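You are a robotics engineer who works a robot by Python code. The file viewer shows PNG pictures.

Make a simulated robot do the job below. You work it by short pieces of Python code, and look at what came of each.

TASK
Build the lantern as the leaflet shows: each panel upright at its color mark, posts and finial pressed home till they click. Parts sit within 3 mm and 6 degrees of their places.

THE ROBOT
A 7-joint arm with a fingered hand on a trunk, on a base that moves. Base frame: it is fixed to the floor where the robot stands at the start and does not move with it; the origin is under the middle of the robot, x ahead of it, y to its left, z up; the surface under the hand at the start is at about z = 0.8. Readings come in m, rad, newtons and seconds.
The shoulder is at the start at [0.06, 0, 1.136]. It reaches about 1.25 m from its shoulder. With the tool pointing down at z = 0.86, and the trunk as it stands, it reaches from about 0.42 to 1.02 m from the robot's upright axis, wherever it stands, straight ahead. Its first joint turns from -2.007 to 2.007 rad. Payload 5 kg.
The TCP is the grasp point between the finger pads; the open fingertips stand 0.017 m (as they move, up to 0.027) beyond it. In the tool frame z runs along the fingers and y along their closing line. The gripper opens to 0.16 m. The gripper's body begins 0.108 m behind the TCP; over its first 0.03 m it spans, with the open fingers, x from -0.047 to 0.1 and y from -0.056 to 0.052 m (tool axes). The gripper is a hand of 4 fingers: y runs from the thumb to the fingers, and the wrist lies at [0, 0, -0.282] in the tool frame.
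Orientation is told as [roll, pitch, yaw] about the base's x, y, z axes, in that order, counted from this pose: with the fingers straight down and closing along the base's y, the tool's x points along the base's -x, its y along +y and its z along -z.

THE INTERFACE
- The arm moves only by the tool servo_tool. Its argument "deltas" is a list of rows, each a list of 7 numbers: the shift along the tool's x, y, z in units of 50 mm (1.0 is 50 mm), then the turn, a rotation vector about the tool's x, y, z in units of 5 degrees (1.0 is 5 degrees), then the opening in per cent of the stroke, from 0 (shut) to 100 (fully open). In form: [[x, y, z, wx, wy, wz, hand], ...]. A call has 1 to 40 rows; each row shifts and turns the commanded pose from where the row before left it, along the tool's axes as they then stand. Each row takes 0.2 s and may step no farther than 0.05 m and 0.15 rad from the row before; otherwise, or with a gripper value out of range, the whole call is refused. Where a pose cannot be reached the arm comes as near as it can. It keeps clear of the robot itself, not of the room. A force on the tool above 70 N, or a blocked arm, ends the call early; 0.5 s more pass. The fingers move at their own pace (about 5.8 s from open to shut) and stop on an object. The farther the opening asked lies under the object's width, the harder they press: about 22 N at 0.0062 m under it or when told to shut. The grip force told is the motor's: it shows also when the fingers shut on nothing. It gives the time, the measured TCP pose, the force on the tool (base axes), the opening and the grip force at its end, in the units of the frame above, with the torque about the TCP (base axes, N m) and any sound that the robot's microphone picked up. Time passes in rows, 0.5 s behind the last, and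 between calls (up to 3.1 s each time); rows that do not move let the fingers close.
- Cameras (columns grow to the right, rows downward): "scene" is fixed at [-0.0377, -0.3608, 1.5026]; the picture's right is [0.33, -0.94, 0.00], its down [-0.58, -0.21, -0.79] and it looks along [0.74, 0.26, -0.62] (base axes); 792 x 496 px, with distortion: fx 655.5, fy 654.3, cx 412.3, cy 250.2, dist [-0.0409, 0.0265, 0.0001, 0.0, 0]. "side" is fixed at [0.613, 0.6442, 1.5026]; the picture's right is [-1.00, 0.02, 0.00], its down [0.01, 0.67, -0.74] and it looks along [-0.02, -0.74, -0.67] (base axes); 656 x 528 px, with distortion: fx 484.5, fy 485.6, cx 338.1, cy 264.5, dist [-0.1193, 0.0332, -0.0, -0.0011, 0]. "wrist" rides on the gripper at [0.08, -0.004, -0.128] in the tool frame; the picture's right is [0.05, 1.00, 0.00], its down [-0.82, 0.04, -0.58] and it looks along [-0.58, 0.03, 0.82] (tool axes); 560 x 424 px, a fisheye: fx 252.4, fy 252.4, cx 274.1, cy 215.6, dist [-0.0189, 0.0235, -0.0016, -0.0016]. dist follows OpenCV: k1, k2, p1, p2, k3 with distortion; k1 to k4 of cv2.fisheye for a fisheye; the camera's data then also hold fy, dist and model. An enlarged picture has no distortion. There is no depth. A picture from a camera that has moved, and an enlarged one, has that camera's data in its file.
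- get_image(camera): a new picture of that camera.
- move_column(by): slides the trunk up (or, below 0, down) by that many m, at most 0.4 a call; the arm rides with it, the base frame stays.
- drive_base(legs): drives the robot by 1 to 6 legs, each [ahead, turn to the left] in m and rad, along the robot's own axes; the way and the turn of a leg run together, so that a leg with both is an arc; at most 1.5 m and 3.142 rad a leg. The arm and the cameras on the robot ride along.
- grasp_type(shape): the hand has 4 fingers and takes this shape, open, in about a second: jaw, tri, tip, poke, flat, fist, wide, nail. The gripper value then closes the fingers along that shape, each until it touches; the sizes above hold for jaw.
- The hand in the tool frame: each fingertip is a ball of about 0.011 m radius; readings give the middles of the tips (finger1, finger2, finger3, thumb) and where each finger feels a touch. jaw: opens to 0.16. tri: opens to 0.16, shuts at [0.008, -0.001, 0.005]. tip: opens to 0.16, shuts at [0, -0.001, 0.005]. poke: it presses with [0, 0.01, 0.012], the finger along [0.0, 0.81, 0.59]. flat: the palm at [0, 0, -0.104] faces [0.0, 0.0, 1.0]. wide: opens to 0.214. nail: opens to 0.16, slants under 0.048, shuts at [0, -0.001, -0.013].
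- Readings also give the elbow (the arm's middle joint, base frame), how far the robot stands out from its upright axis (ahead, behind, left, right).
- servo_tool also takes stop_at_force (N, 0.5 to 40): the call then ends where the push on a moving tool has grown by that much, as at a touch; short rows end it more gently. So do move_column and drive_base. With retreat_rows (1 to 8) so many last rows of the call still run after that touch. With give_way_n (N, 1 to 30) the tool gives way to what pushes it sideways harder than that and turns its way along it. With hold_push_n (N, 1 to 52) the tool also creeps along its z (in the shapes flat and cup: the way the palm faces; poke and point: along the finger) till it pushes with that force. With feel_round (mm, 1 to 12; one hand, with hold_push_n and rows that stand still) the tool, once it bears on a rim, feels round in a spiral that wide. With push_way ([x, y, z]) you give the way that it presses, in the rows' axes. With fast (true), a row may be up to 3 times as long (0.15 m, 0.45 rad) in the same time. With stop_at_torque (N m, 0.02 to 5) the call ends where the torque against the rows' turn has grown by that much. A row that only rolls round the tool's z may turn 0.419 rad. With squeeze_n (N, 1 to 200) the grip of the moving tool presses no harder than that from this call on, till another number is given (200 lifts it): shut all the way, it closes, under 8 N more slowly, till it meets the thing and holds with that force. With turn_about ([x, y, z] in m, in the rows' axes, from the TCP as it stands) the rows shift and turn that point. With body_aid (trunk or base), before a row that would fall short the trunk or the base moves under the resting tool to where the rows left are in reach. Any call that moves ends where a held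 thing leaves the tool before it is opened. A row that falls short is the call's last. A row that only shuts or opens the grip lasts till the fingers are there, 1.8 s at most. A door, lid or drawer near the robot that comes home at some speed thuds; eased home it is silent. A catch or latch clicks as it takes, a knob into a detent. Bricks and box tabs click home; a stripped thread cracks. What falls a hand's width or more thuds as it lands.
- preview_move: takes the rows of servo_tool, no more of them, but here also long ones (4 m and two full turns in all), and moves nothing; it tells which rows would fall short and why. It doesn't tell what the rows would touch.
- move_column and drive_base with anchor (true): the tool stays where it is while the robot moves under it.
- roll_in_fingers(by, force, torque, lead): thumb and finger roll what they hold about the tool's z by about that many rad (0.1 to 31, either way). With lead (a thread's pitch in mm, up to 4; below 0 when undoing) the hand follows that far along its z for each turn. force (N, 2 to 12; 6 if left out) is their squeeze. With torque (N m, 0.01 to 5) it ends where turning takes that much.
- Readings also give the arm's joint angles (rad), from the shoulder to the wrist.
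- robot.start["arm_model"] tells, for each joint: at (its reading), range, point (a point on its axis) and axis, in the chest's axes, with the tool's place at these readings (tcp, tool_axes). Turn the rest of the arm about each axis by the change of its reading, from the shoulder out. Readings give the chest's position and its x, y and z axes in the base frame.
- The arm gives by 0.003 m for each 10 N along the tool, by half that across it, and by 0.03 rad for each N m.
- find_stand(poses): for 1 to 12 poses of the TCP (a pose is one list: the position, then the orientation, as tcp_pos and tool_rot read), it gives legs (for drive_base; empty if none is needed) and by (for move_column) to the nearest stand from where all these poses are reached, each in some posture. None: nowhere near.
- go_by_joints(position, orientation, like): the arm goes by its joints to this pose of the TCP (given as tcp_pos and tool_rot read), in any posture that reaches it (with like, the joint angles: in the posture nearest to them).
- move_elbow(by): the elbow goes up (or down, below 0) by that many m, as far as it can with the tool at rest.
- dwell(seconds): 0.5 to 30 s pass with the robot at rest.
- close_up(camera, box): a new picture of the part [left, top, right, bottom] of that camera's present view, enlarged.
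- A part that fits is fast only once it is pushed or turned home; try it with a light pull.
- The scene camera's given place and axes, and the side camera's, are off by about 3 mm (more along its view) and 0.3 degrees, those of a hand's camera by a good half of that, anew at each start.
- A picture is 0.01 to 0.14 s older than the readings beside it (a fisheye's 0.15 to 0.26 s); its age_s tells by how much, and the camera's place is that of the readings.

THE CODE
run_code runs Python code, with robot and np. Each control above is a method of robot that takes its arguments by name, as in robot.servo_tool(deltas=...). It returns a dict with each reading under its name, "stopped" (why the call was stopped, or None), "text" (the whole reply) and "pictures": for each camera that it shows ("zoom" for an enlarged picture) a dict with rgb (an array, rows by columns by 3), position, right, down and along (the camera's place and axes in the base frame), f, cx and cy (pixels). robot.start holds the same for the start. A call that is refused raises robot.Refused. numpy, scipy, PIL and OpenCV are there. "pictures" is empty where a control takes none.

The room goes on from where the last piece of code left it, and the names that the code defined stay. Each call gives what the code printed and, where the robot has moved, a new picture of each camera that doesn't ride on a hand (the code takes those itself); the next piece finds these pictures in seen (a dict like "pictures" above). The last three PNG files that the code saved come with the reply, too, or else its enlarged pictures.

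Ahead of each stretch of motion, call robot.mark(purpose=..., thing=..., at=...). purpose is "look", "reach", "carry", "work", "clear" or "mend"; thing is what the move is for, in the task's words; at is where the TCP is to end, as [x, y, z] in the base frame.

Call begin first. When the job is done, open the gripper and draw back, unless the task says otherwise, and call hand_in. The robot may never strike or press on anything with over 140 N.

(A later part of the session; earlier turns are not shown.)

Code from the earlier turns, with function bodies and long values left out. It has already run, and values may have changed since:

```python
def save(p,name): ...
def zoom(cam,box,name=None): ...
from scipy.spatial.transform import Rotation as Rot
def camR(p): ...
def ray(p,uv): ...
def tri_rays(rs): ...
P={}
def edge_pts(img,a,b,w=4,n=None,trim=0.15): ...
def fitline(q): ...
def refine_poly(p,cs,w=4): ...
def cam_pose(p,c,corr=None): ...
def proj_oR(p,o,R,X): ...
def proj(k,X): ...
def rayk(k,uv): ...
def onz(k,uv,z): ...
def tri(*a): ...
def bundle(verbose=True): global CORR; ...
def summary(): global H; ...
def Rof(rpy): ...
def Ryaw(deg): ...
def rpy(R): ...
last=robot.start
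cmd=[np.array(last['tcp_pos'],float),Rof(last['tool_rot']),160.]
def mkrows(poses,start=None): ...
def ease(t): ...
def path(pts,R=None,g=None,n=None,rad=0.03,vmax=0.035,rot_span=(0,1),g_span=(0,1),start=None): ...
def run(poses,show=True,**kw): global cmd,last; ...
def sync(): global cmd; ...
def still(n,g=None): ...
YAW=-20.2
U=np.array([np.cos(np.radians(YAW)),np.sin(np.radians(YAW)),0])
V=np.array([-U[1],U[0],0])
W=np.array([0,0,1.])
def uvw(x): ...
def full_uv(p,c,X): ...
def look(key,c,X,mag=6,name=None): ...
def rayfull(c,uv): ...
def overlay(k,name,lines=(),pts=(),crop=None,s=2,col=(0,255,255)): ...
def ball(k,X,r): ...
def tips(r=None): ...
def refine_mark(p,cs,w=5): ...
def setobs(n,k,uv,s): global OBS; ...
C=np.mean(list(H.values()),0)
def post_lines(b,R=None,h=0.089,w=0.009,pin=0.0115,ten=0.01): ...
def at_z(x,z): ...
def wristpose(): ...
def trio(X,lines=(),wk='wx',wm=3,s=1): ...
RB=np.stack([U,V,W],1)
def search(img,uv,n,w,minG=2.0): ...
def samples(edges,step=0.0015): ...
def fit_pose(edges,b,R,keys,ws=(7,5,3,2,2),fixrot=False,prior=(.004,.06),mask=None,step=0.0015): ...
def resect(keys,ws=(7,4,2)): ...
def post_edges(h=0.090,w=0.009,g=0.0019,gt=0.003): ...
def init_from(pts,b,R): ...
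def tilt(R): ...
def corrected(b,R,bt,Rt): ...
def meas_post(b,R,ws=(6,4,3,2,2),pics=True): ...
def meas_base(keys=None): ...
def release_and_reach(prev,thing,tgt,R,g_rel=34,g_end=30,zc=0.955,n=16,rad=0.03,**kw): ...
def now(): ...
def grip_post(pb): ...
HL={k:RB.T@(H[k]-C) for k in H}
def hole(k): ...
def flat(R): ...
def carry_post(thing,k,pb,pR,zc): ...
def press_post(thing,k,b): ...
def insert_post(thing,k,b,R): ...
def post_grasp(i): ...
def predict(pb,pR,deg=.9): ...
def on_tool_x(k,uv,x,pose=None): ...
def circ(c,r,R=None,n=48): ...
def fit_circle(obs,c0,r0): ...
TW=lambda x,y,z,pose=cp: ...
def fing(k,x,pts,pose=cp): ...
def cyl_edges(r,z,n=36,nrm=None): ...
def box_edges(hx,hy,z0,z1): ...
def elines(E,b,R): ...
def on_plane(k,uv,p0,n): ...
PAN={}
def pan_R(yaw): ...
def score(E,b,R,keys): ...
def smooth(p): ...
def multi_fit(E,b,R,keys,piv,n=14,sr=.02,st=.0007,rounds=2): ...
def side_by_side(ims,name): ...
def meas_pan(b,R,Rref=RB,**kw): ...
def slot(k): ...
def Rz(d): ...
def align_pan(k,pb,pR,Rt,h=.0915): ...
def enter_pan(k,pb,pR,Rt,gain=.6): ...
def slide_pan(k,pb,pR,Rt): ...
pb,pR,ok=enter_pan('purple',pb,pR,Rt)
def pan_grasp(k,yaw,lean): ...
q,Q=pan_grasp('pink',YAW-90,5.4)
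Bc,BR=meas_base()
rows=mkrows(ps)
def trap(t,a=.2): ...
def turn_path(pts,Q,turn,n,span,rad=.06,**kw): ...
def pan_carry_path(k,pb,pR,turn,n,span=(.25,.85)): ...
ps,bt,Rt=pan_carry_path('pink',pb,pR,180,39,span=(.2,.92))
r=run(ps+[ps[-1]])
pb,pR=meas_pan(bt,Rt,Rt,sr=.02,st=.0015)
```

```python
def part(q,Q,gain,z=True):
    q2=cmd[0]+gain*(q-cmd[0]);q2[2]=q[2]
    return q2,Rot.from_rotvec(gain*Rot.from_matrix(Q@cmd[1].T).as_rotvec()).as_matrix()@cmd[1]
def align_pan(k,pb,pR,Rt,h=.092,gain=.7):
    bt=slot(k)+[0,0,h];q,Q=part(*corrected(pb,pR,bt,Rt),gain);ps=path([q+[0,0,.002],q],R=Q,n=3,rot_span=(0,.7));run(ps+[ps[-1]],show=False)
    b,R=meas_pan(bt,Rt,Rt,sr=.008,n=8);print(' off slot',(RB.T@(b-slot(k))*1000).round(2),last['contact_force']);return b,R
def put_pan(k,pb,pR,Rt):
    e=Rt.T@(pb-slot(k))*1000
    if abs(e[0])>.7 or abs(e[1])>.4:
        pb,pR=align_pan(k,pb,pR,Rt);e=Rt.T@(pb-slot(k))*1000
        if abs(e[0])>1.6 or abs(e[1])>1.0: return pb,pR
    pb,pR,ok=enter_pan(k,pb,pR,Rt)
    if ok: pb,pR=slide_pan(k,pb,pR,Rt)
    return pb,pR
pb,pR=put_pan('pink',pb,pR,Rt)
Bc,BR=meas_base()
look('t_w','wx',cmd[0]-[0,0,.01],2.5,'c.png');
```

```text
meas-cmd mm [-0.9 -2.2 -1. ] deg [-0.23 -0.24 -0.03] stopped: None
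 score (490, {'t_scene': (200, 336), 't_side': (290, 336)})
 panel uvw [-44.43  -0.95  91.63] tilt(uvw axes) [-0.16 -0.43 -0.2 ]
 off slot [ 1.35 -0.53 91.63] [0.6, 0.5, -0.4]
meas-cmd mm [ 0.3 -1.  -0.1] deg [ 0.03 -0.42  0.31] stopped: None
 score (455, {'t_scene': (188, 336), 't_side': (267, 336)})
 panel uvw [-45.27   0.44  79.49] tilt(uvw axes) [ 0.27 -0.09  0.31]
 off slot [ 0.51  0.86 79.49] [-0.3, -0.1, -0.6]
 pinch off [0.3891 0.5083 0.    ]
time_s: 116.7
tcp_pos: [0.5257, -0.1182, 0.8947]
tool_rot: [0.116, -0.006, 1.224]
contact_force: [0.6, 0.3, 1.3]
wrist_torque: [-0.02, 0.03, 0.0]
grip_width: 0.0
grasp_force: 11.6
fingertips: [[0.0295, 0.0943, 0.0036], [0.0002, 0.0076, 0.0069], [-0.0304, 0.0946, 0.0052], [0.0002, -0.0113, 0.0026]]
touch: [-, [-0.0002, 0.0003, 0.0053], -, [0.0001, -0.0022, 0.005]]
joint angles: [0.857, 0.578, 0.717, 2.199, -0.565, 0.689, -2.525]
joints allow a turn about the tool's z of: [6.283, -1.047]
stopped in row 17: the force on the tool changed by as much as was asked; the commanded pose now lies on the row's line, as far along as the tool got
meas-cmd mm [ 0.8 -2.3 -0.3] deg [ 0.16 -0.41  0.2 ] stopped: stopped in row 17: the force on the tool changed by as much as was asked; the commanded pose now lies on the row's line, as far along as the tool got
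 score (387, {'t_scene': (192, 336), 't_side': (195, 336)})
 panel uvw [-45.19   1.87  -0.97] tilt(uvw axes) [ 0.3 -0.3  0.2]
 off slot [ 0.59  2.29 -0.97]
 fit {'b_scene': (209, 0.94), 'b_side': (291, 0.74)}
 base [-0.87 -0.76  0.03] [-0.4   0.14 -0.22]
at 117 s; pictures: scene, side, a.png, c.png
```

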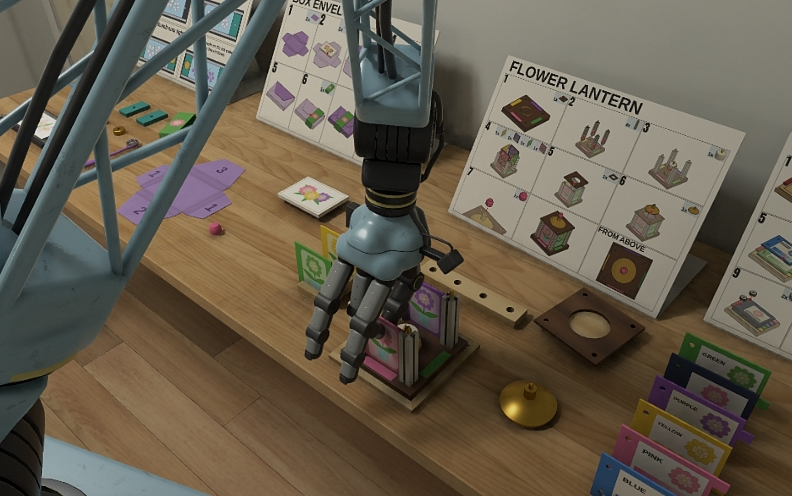

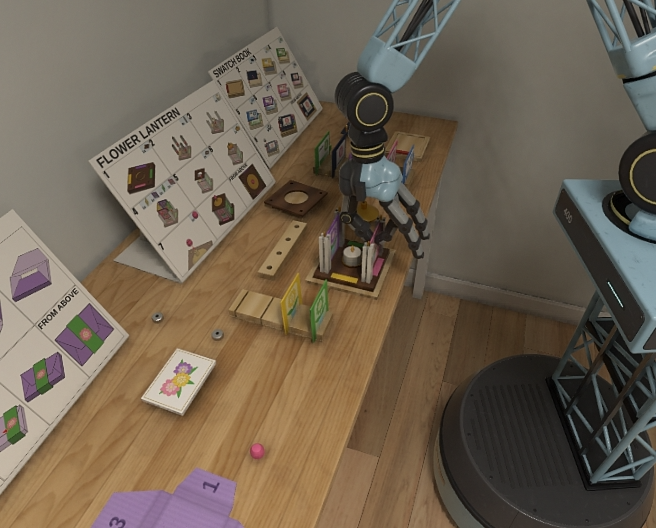

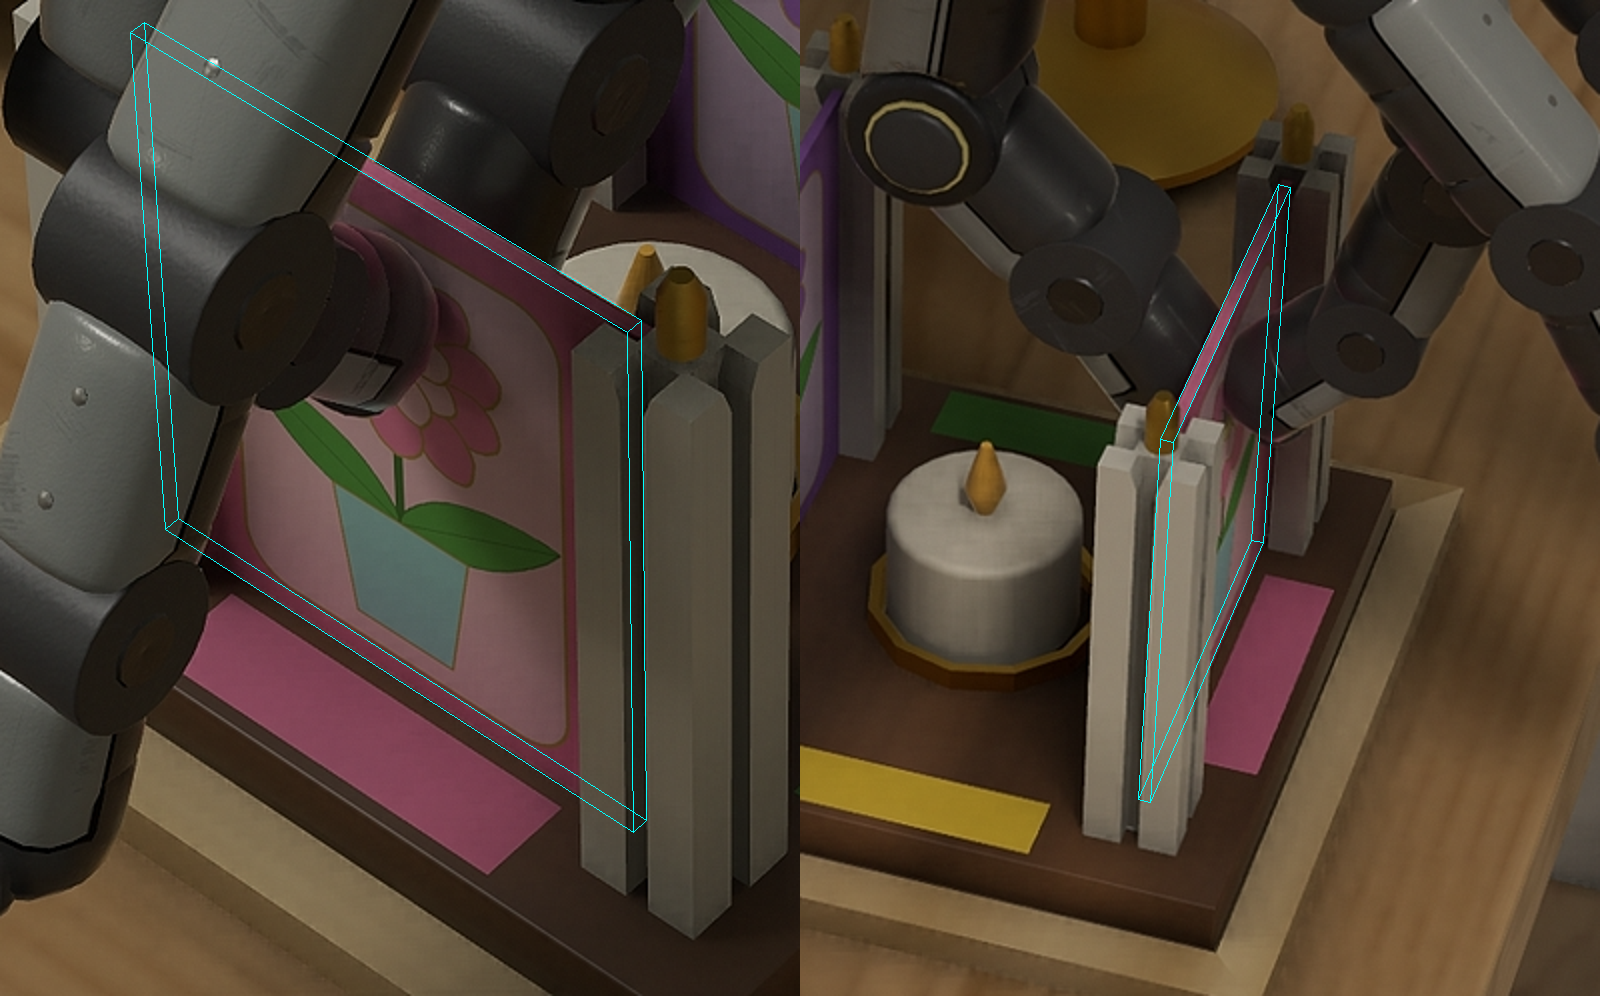

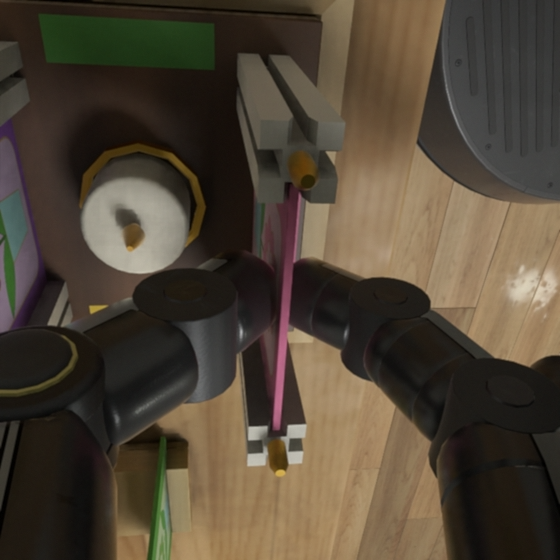

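```python
q,Q=pan_grasp('yellow',YAW+90,6.8);q=q+[0,.0008,.0005]
r=release_and_reach('pink panel','yellow panel',q,Q,g_rel=17,g_end=17,zc=.96,n=17)
Bc,BR=meas_base()
print((now()[0]-q)*1000);look('t_w','wx',cmd[0]-[0,0,.01],3,'c.png');
assert r['stopped'] is None and np.linalg.norm(now()[0]-q)<.003
r=run(still(3,0))
pb,pR=meas_pan(*PAN['yellow'],sr=.01,n=8)
```

```text
meas-cmd mm [ 0.7 -2.4 -0.6] deg [ 0.04 -0.24  0.25] stopped: None
time_s: 122.4
tcp_pos: [0.6895, 0.0223, 0.8842]
tool_rot: [0.12, -0.001, 1.224]
contact_force: [0.2, -0.5, 0.2]
wrist_torque: [0.01, 0.0, 0.01]
grip_width: 0.0197
grasp_force: 0.1
fingertips: [[0.0295, 0.1256, -0.0153], [-0.0011, 0.019, 0.0054], [-0.0297, 0.1236, -0.0141], [0.0001, -0.0218, 0.0043]]
joint angles: [0.49, 0.791, 0.695, 1.812, -0.565, 0.874, -2.318]
joints allow a turn about the tool's z of: [6.283, -1.047]
meas-cmd mm [ 0.7 -0.4 -1.1] deg [0.08 0.05 0.33] stopped: None
 fit {'b_scene': (232, 0.94), 'b_side': (225, 0.86)}
 base [-0.79 -0.53 -0.03] [-0.02  0.14 -0.07]
[0.5136 0.4617 0.633 ]
time_s: 124.7
tcp_pos: [0.6893, 0.022, 0.884]
tool_rot: [0.12, -0.001, 1.224]
contact_force: [0.3, -0.4, 0.3]
mean force: [0.03, 0.04, 0.04]
wrist_torque: [0.01, 0.03, -0.01]
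grip_width: 0.0011
grasp_force: 12.3
fingertips: [[0.0296, 0.1074, -0.0009], [0.0004, 0.0095, 0.0044], [-0.0301, 0.1041, 0.0007], [-0.0005, -0.0122, 0.0027]]
touch: [-, [-0.0005, 0.0009, 0.0048], -, [0.0001, -0.0012, 0.0041]]
joint angles: [0.492, 0.791, 0.693, 1.813, -0.565, 0.874, -2.318]
joints allow a turn about the tool's z of: [6.283, -1.047]
meas-cmd mm [ 0.5 -0.7 -1.3] deg [0.08 0.05 0.33] stopped: None
 score (440, {'t_scene': (202, 336), 't_side': (238, 336)})
 panel uvw [ 57.76 185.21 -12.42] tilt(uvw axes) [0.13 1.32 0.01]
at 125 s; pictures: scene, side, c.png, a.png
```

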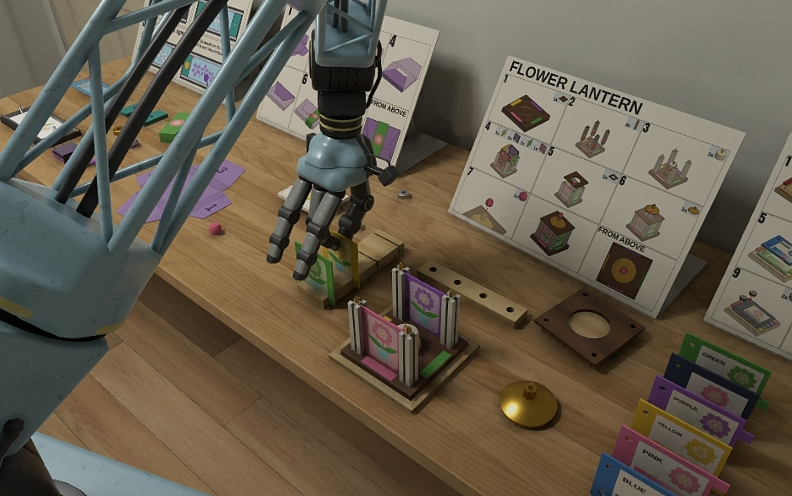

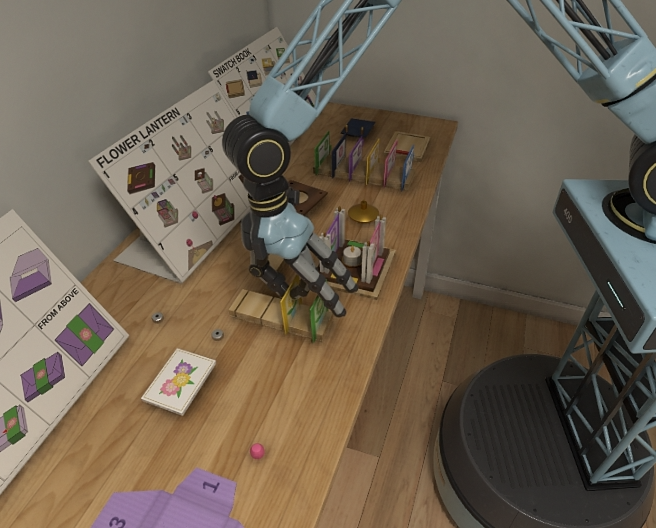

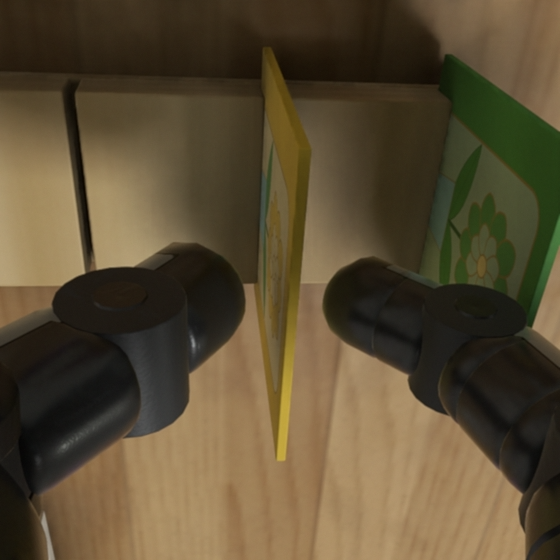

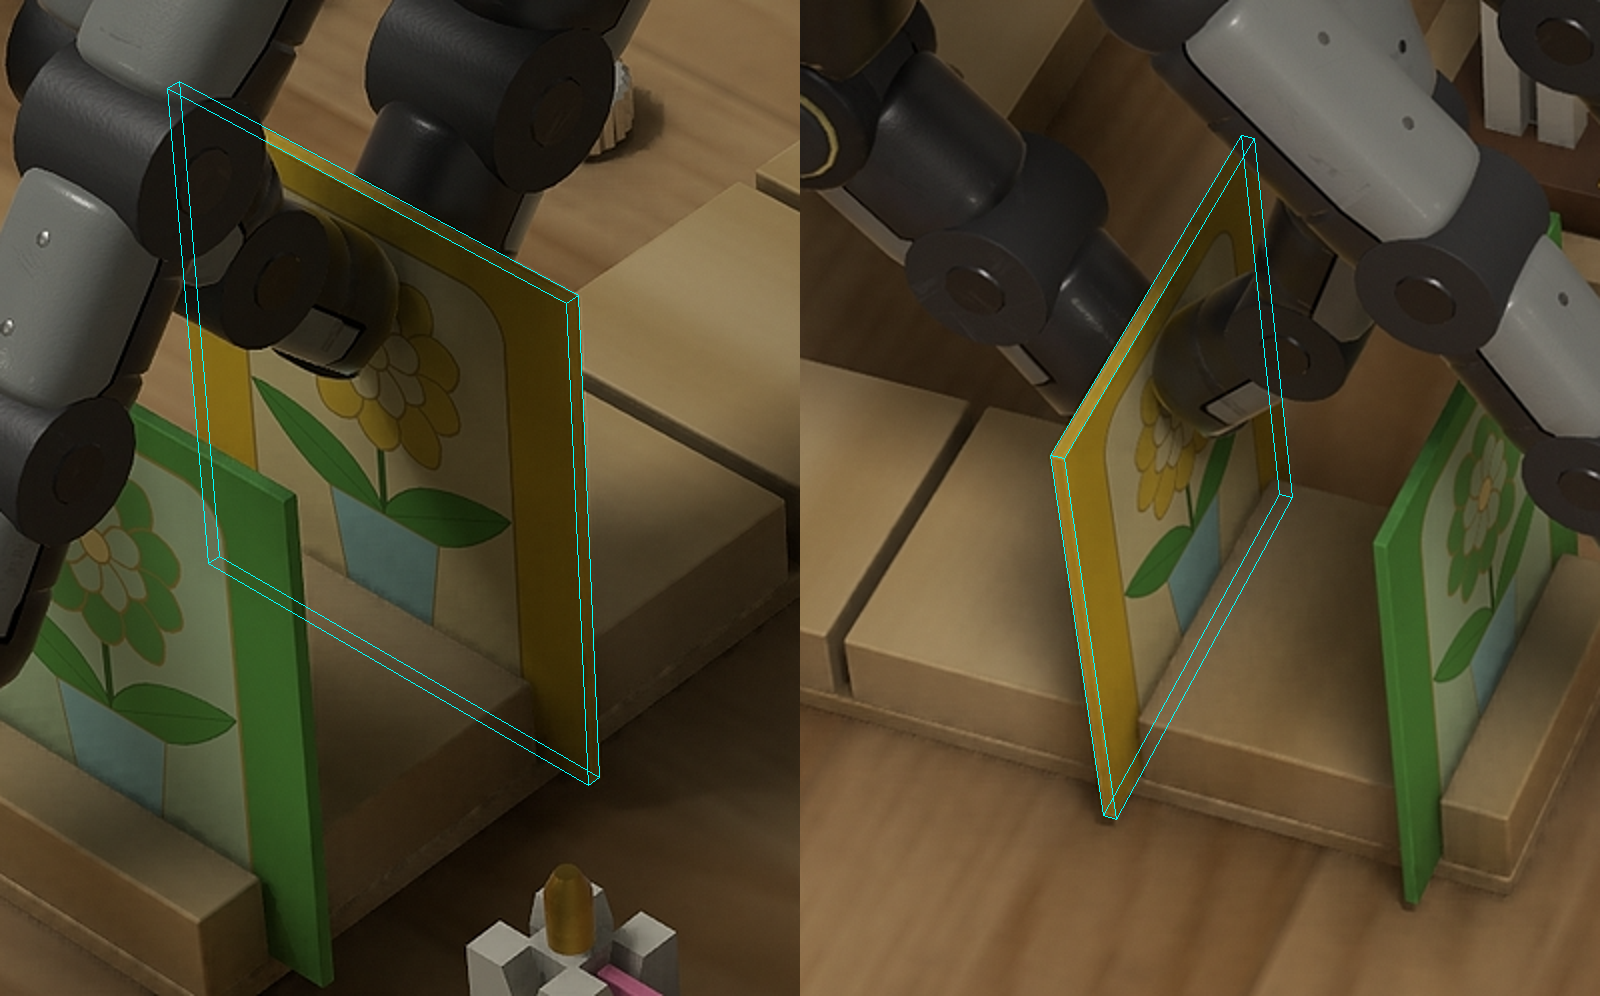

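```python
def predict(pb,pR,deg,h=.076):
    D=Rot.from_rotvec(np.radians(deg)*V).as_matrix();g=pb+pR[:,2]*h;return g+D@(pb-g),D@pR
ps,bt,Rt=pan_carry_path('yellow',*predict(pb,pR,.7),-90,24,span=(.28,.9))
robot.mark(purpose='carry',thing='yellow panel',at=[float(a) for a in ps[-1][0]-[0,0,.103]])
r=run(ps+[ps[-1]])
pb,pR=meas_pan(bt,Rt,Rt,sr=.02,st=.0015);print('off slot',RB.T@(pb-slot('yellow'))*1000)
look('t_w','wx',cmd[0]-[0,0,.05],3,'c.png');
```

```text
time_s: 129.9
tcp_pos: [0.5852, -0.0909, 1.0002]
tool_rot: [0.086, 0.003, -0.349]
contact_force: [0.8, 0.2, 0.7]
wrist_torque: [0.03, 0.02, 0.01]
grip_width: 0.0011
grasp_force: 12.1
fingertips: [[0.0306, 0.0939, 0.0048], [0.0004, 0.0095, 0.0044], [-0.0295, 0.0941, 0.0047], [-0.0005, -0.0122, 0.0027]]
touch: [-, [-0.0001, 0.0015, 0.0035], -, [0.0, -0.0022, 0.0038]]
joint angles: [0.628, 0.34, 0.48, 2.112, -0.105, 0.716, -1.319]
joints allow a turn about the tool's z of: [5.411, -2.618]
meas-cmd mm [-0.3 -1.5 -0.5] deg [ 0.15 -0.02  0.28] stopped: None
 score (326, {'t_scene': (222, 336), 't_side': (104, 336)})
 panel uvw [  0.35  44.13 103.84] tilt(uvw axes) [-0.73 -0.13 -0.03]
off slot [  1.0679  -0.3324 103.8408]
at 130 s; pictures: scene, side, a.png, c.png
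```

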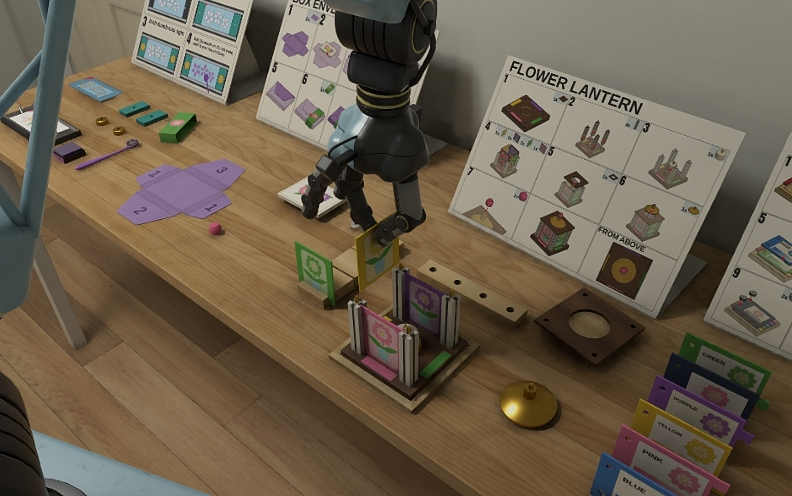

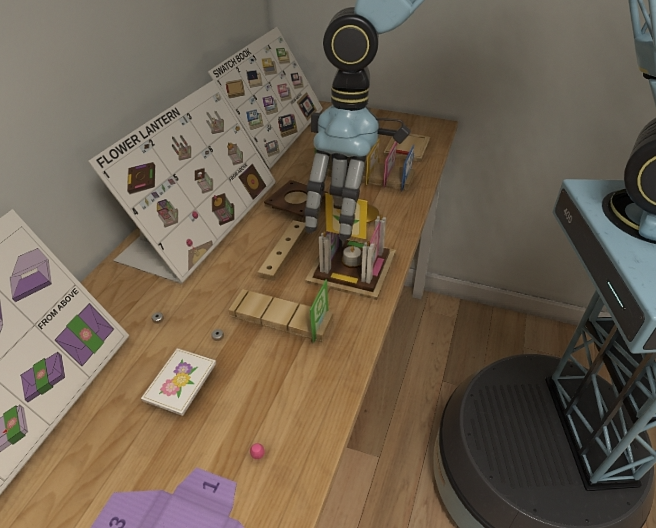

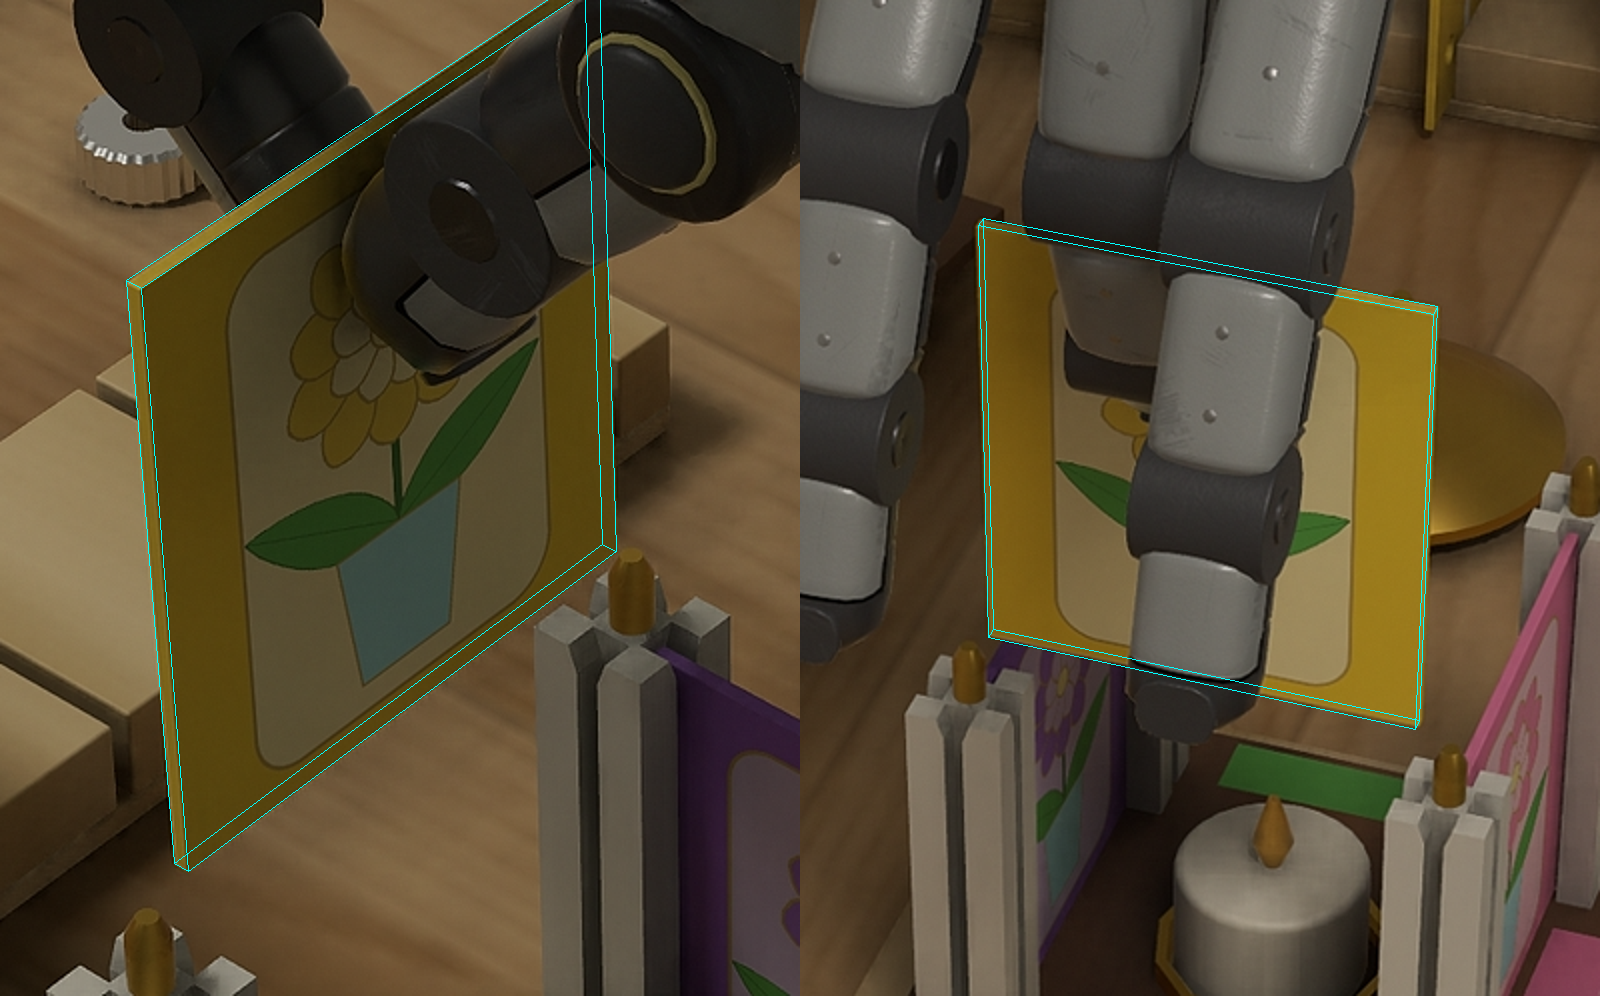

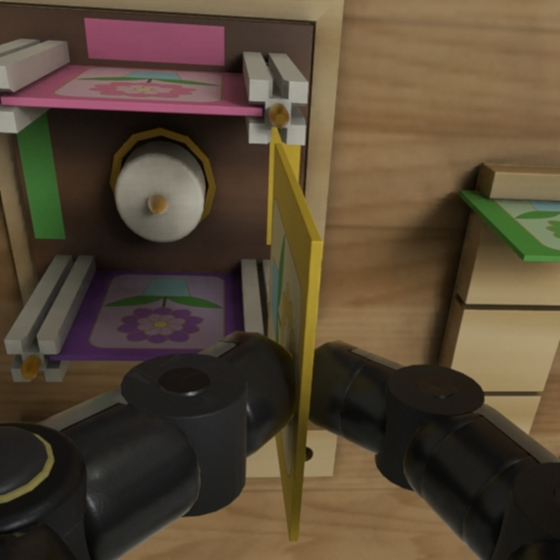

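```python
pb,pR=put_pan('yellow',pb,pR,Rt)
look('t_w','wx',cmd[0]-[0,0,.01],2.5,'c.png');
```

```text
meas-cmd mm [ 0.3 -0.7  0.3] deg [-0.36  0.07  0.37] stopped: None
 score (344, {'t_scene': (228, 336), 't_side': (116, 336)})
 panel uvw [-0.5  43.66 92.35] tilt(uvw axes) [-0.74 -0.11  0.03]
 off slot [ 0.21 -0.8  92.35] [-0.7, -0.7, -0.4]
meas-cmd mm [ 0.6 -1.1 -0.8] deg [ 0.14 -0.25  0.09] stopped: None
 score (319, {'t_scene': (209, 336), 't_side': (110, 336)})
 panel uvw [ 0.09 44.92 77.69] tilt(uvw axes) [ 0.15 -0.01 -0.3 ]
 off slot [ 0.8   0.46 77.69] [-0.9, 0.0, -0.7]
 pinch off [0.7876 0.2534 0.    ]
time_s: 135.9
tcp_pos: [0.5841, -0.091, 0.8944]
tool_rot: [0.104, 0.002, -0.352]
contact_force: [-0.4, 0.3, 0.4]
wrist_torque: [0.01, 0.03, 0.03]
grip_width: 0.0012
grasp_force: 12.0
fingertips: [[0.0306, 0.0939, 0.0048], [0.0004, 0.0095, 0.0044], [-0.0295, 0.0941, 0.0047], [0.0001, -0.0117, 0.0037]]
touch: [-, [0.0002, 0.001, 0.0048], -, [0.0003, -0.0013, 0.0036]]
joint angles: [0.565, 0.511, 0.401, 2.161, -0.19, 0.501, -1.265]
joints allow a turn about the tool's z of: [5.411, -2.618]
meas-cmd mm [-0.1 -1.3 -2.2] deg [ 0.14 -0.25  0.09] stopped: None
 score (258, {'t_scene': (111, 336), 't_side': (147, 336)})
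 panel uvw [-1.32 43.57 -0.99] tilt(uvw axes) [-0.09  0.09  0.66]
 off slot [-0.61 -0.89 -0.99]
at 136 s; pictures: scene, side, a.png, c.png
```

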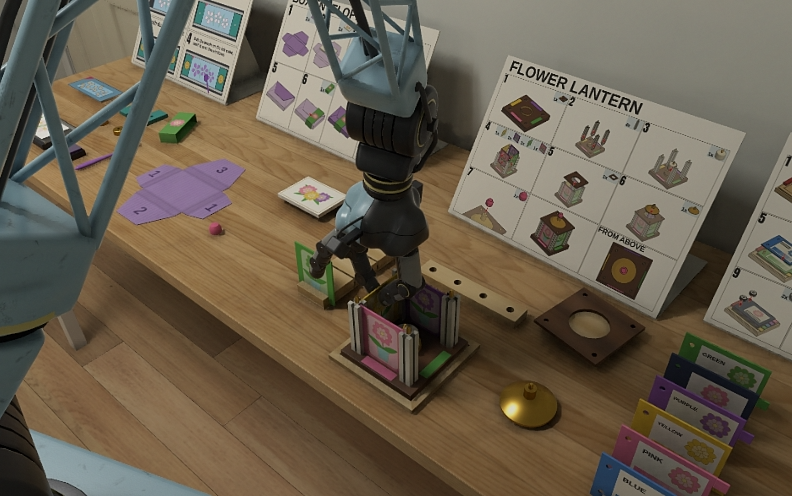

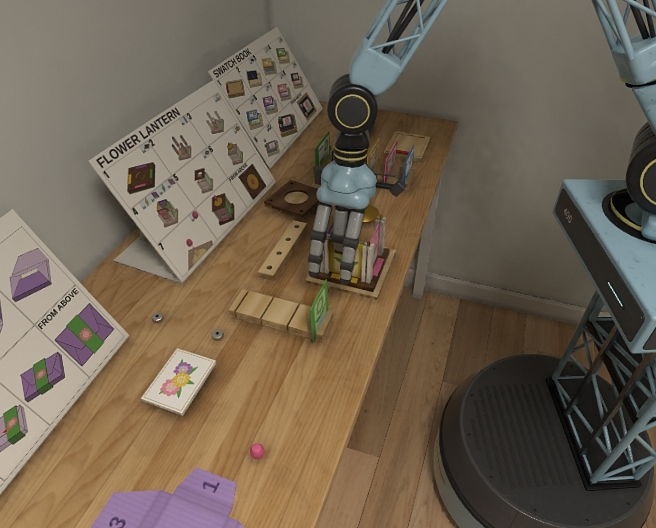

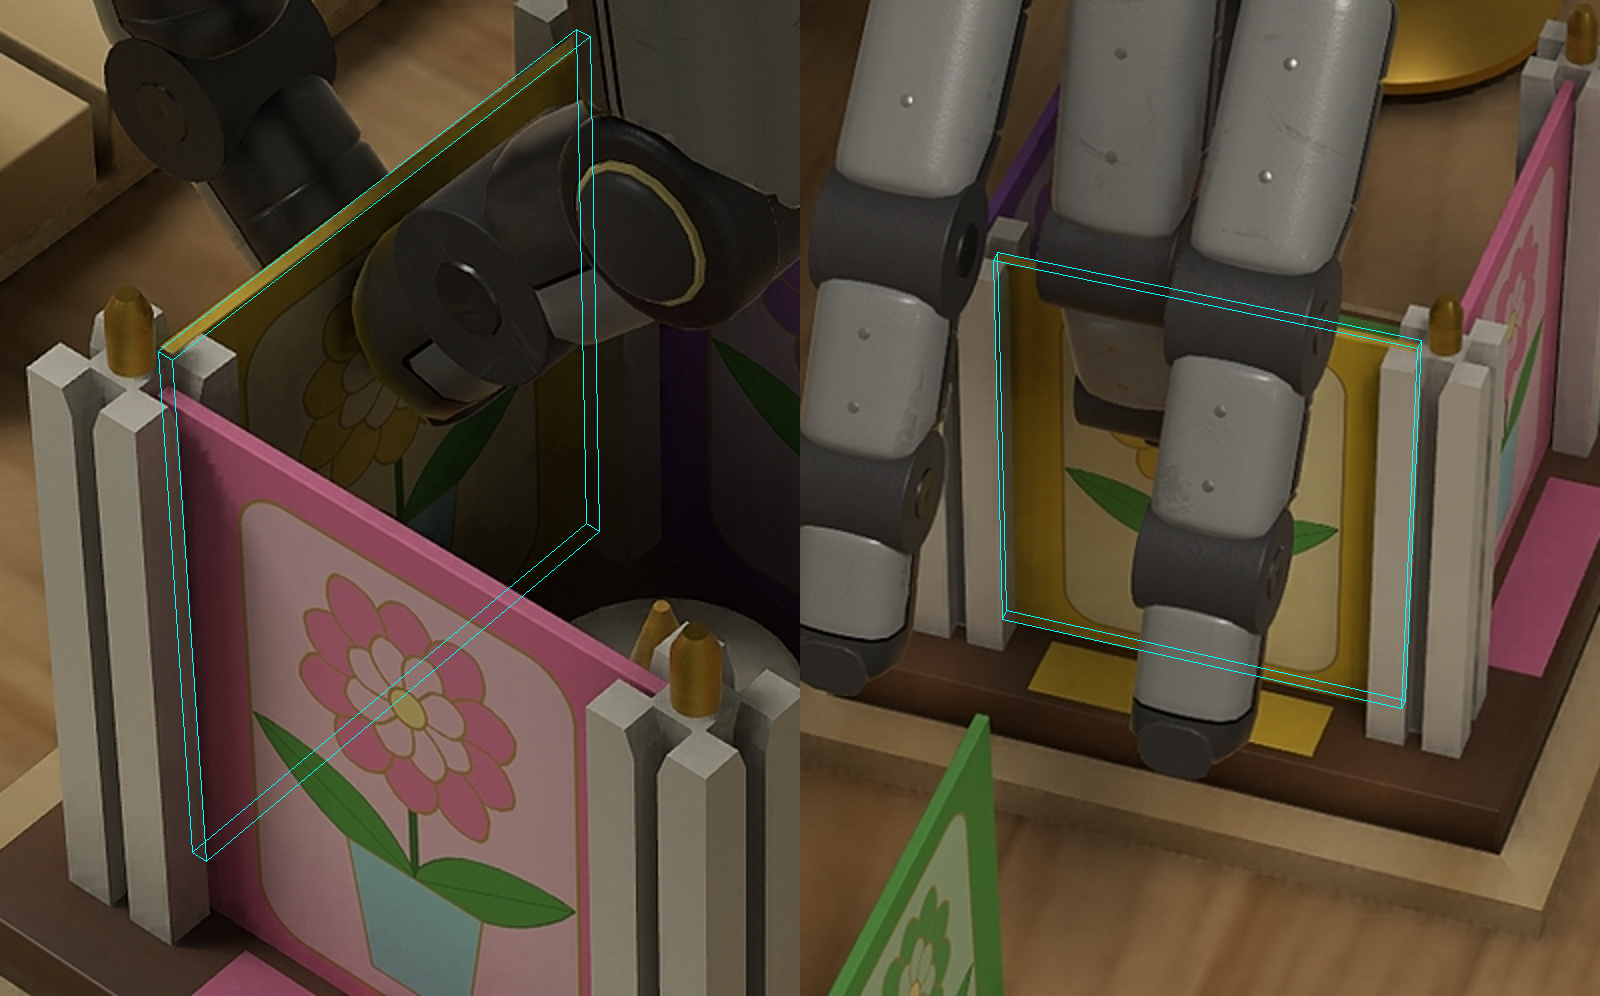

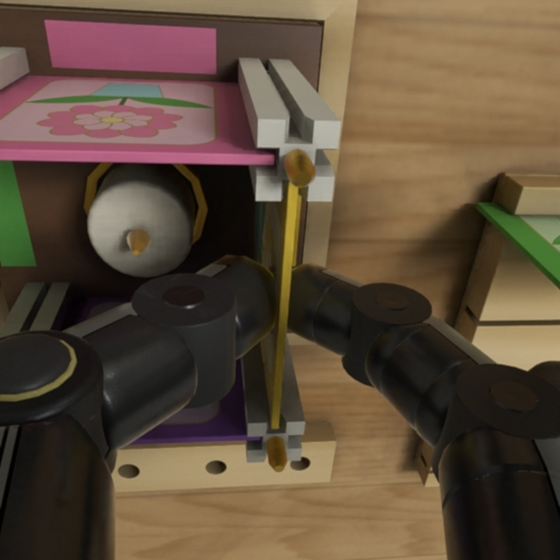

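```python
q,Q=pan_grasp('green',YAW-90,5.8);q=q+[0,.0004,.0004]
robot.mark(purpose='clear',thing='yellow panel',at=[float(a) for a in at_z(cmd[0],.965)])
run(still(1,17),show=False)
robot.mark(purpose='reach',thing='green panel',at=[float(a) for a in q])
ps=turn_path([at_z(cmd[0],.965),at_z(q,.96),q],Q,-90,27,(.25,.75),rad=.03)
r=run(ps+[ps[-1]])
Bc,BR=meas_base()
print((now()[0]-q)*1000);look('t_w','wx',cmd[0]-[0,0,.01],3,'c.png');
assert r['stopped'] is None and np.linalg.norm(now()[0]-q)<.003
r=run(still(3,0))
pb,pR=meas_pan(*PAN['green'],sr=.01,n=8)
```

```text
meas-cmd mm [-0.4 -1.3 -2.2] deg [ 0.14 -0.25  0.09] stopped: None
time_s: 143.4
tcp_pos: [0.6354, 0.0407, 0.8846]
tool_rot: [0.099, -0.003, -1.92]
contact_force: [0.5, 0.3, -0.5]
wrist_torque: [0.02, -0.02, -0.03]
grip_width: 0.016
grasp_force: 0.0
fingertips: [[0.0301, 0.1239, -0.0148], [-0.0006, 0.0193, 0.0068], [-0.03, 0.1245, -0.0145], [-0.0003, -0.0207, 0.0037]]
joint angles: [-0.134, 0.527, -0.051, 2.101, -0.049, 0.426, 0.483]
joints allow a turn about the tool's z of: [3.491, -4.538]
meas-cmd mm [-1.2 -0.7 -0.8] deg [-0.12  0.18  0.19] stopped: None
 fit {'b_scene': (223, 0.95), 'b_side': (171, 0.82)}
 base [-0.91 -0.82  0.11] [-0.44  0.19 -0.22]
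[ 0.2686 -1.4185 -0.3896]
time_s: 145.5
tcp_pos: [0.6355, 0.0407, 0.8846]
tool_rot: [0.099, -0.003, -1.92]
contact_force: [0.2, 0.2, 0.4]
mean force: [0.01, -0.1, -0.01]
wrist_torque: [-0.02, 0.05, 0.01]
grip_width: 0.0
grasp_force: 12.2
fingertips: [[0.0301, 0.1, 0.0021], [0.0006, 0.0082, 0.006], [-0.0303, 0.1014, 0.0022], [-0.0002, -0.0115, 0.0039]]
touch: [-, [-0.0008, 0.0004, 0.0052], -, [0.0002, -0.003, 0.0044]]
joint angles: [-0.134, 0.527, -0.051, 2.101, -0.049, 0.424, 0.483]
joints allow a turn about the tool's z of: [3.491, -4.538]
meas-cmd mm [-1.1 -0.7 -0.8] deg [-0.12  0.18  0.19] stopped: None
 score (486, {'t_scene': (241, 336), 't_side': (245, 336)})
 panel uvw [  2.2  184.99 -12.36] tilt(uvw axes) [0.04 0.91 0.07]
at 146 s; pictures: scene, side, c.png, a.png
```

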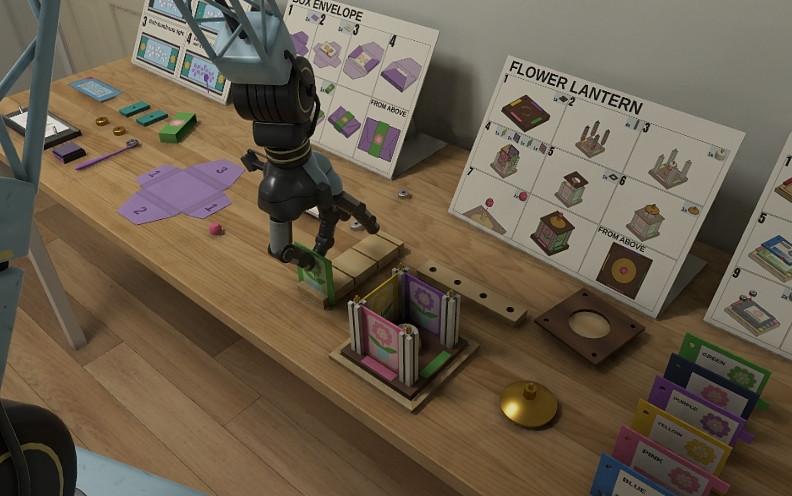

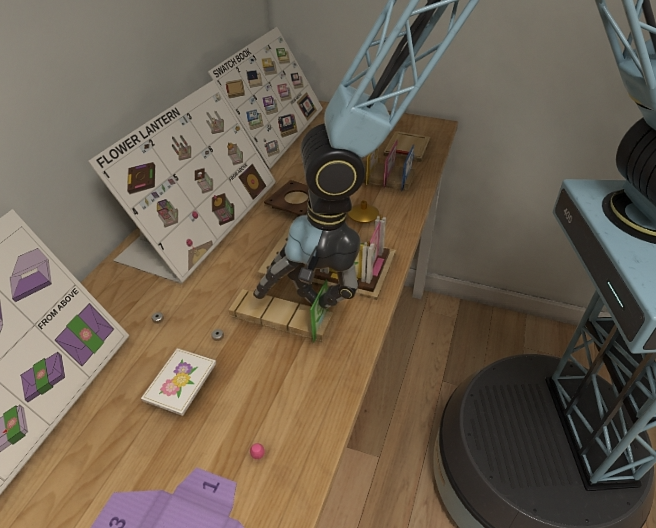

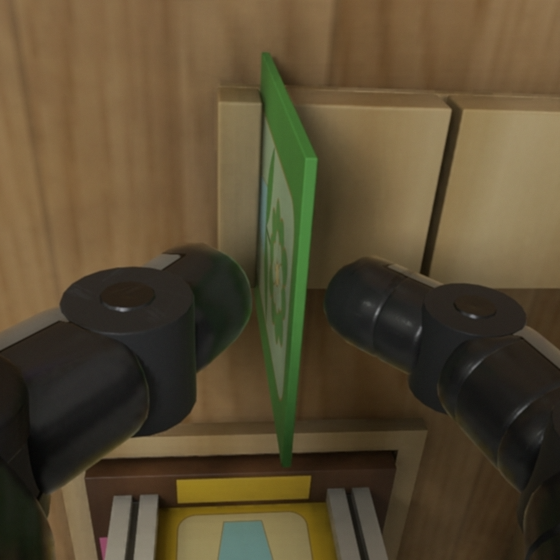

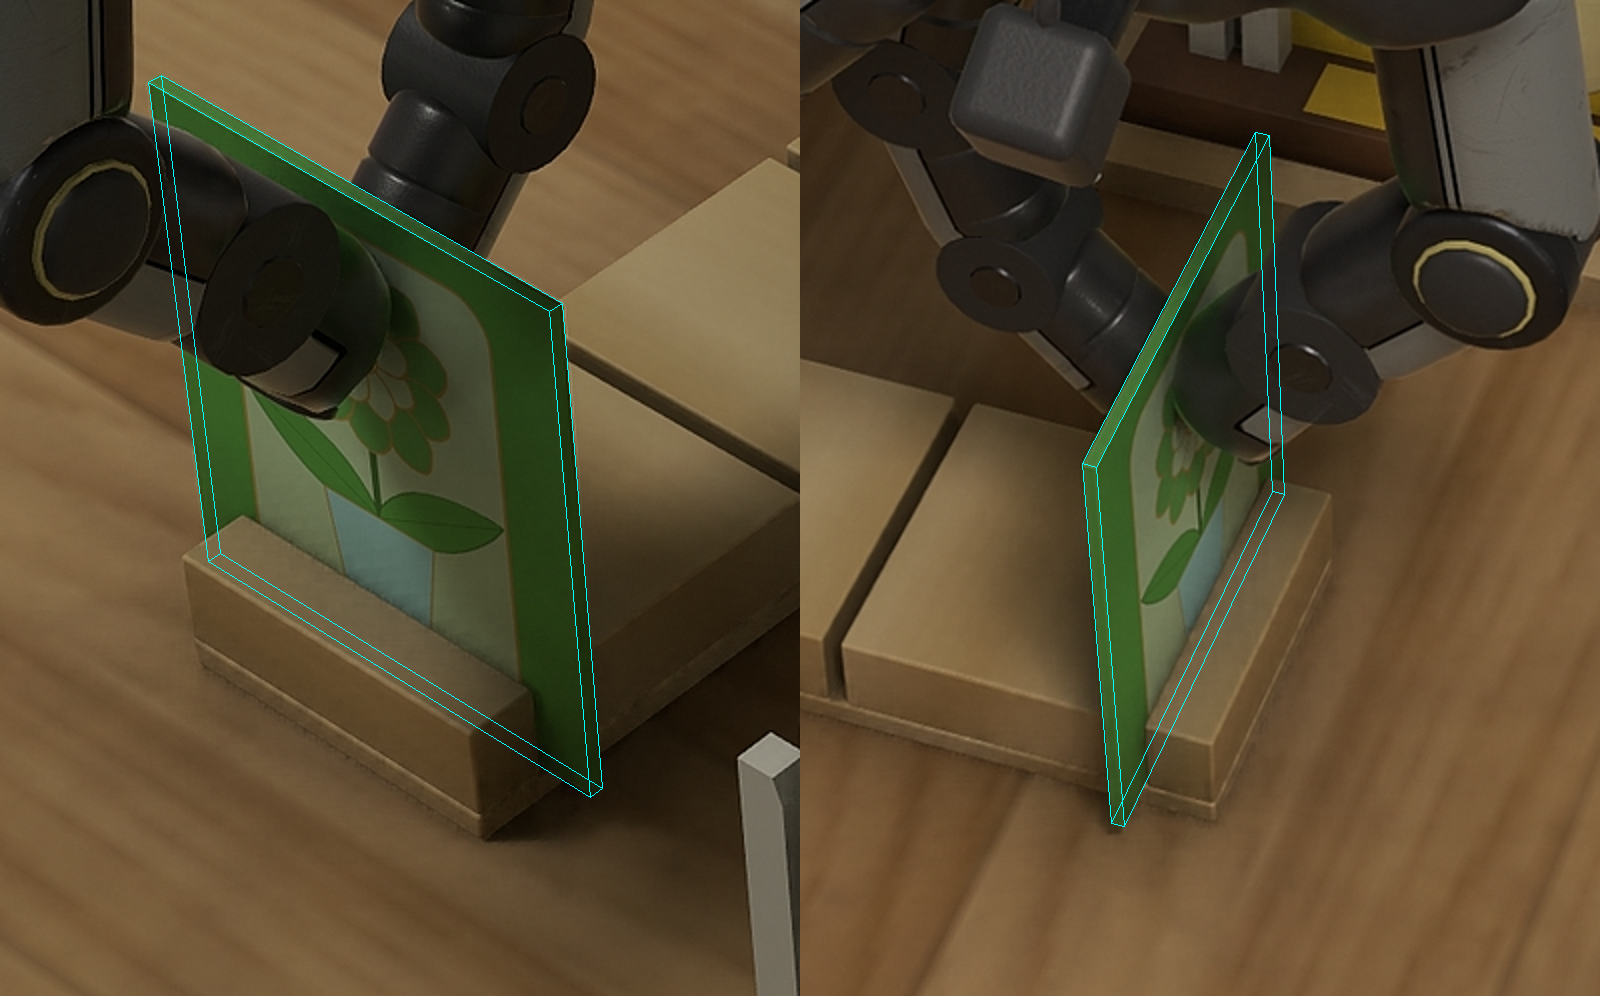

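```python
BE=[(RB.T@(P[k+str(i)]-C),RB.T@(P[k+str((i+1)%4)]-C),[W]) for k in 'YVGK' for i in range(4)]
BE+=[(np.array(a)+HL[k]*[1,1,0],np.array(b)+HL[k]*[1,1,0],n) for k in HL for a,b,n in post_edges()]
def meas_base():
    look('b_scene','scene',C+[0,0,.035],3.6);look('b_side','side',C+[0,0,.035],5.5)
    b,R=fit_pose(BE,at_z(Bc,C[2]),flat(BR),['b_scene','b_side'],ws=(4,3,2,1.5),prior=[.004,.004,1e-6,1e-6,1e-6,.05]);print(' base',uvw(b).round(2),tilt(R).round(2));return b,R
Bc,BR=meas_base()
ps,bt,Rt=pan_carry_path('green',*predict(pb,pR,.3),-90,26,span=(.25,.82))
robot.mark(purpose='carry',thing='green panel',at=[float(a) for a in ps[-1][0]-[0,0,.103]])
r=run(ps+[ps[-1]])
Bc,BR=meas_base()
pb,pR=meas_pan(bt,Rt,Rt,sr=.02,st=.0015);print('off slot',RB.T@(pb-slot('green'))*1000)
look('t_w','wx',cmd[0]-[0,0,.05],3,'c.png');
```

```text
fit {'b_scene': (1667, 0.99), 'b_side': (1127, 0.96)}
 base [-0.68 -0.54 -0.  ] [ 0.    0.   -0.08]
time_s: 151.1
tcp_pos: [0.5533, -0.1765, 0.9994]
tool_rot: [0.124, -0.004, 2.791]
contact_force: [0.5, 0.7, -0.3]
wrist_torque: [0.01, 0.02, 0.0]
grip_width: 0.0
grasp_force: 11.8
fingertips: [[0.0298, 0.0943, 0.0058], [0.0006, 0.0082, 0.006], [-0.0295, 0.0941, 0.0037], [-0.0002, -0.0115, 0.0039]]
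touch: [-, [-0.0004, 0.0003, 0.0051], -, [0.0003, -0.002, 0.0049]]
joint angles: [-0.155, 0.342, -0.501, 2.119, 0.056, 0.728, 1.557]
joints allow a turn about the tool's z of: [2.443, -5.585]
meas-cmd mm [-0.5 -2.2 -1.4] deg [-0.02  0.21  0.26] stopped: None
 fit {'b_scene': (1657, 0.99), 'b_side': (1691, 0.98)}
 base [-0.67 -0.52 -0.  ] [ 0.    0.   -0.08]
 score (302, {'t_scene': (174, 336), 't_side': (128, 336)})
 panel uvw [  0.32 -46.19 102.95] tilt(uvw axes) [-0.27 -0.33 -0.18]
off slot [  1.0752  -0.675  102.95  ]
at 151 s; pictures: scene, side, a.png, c.png
```

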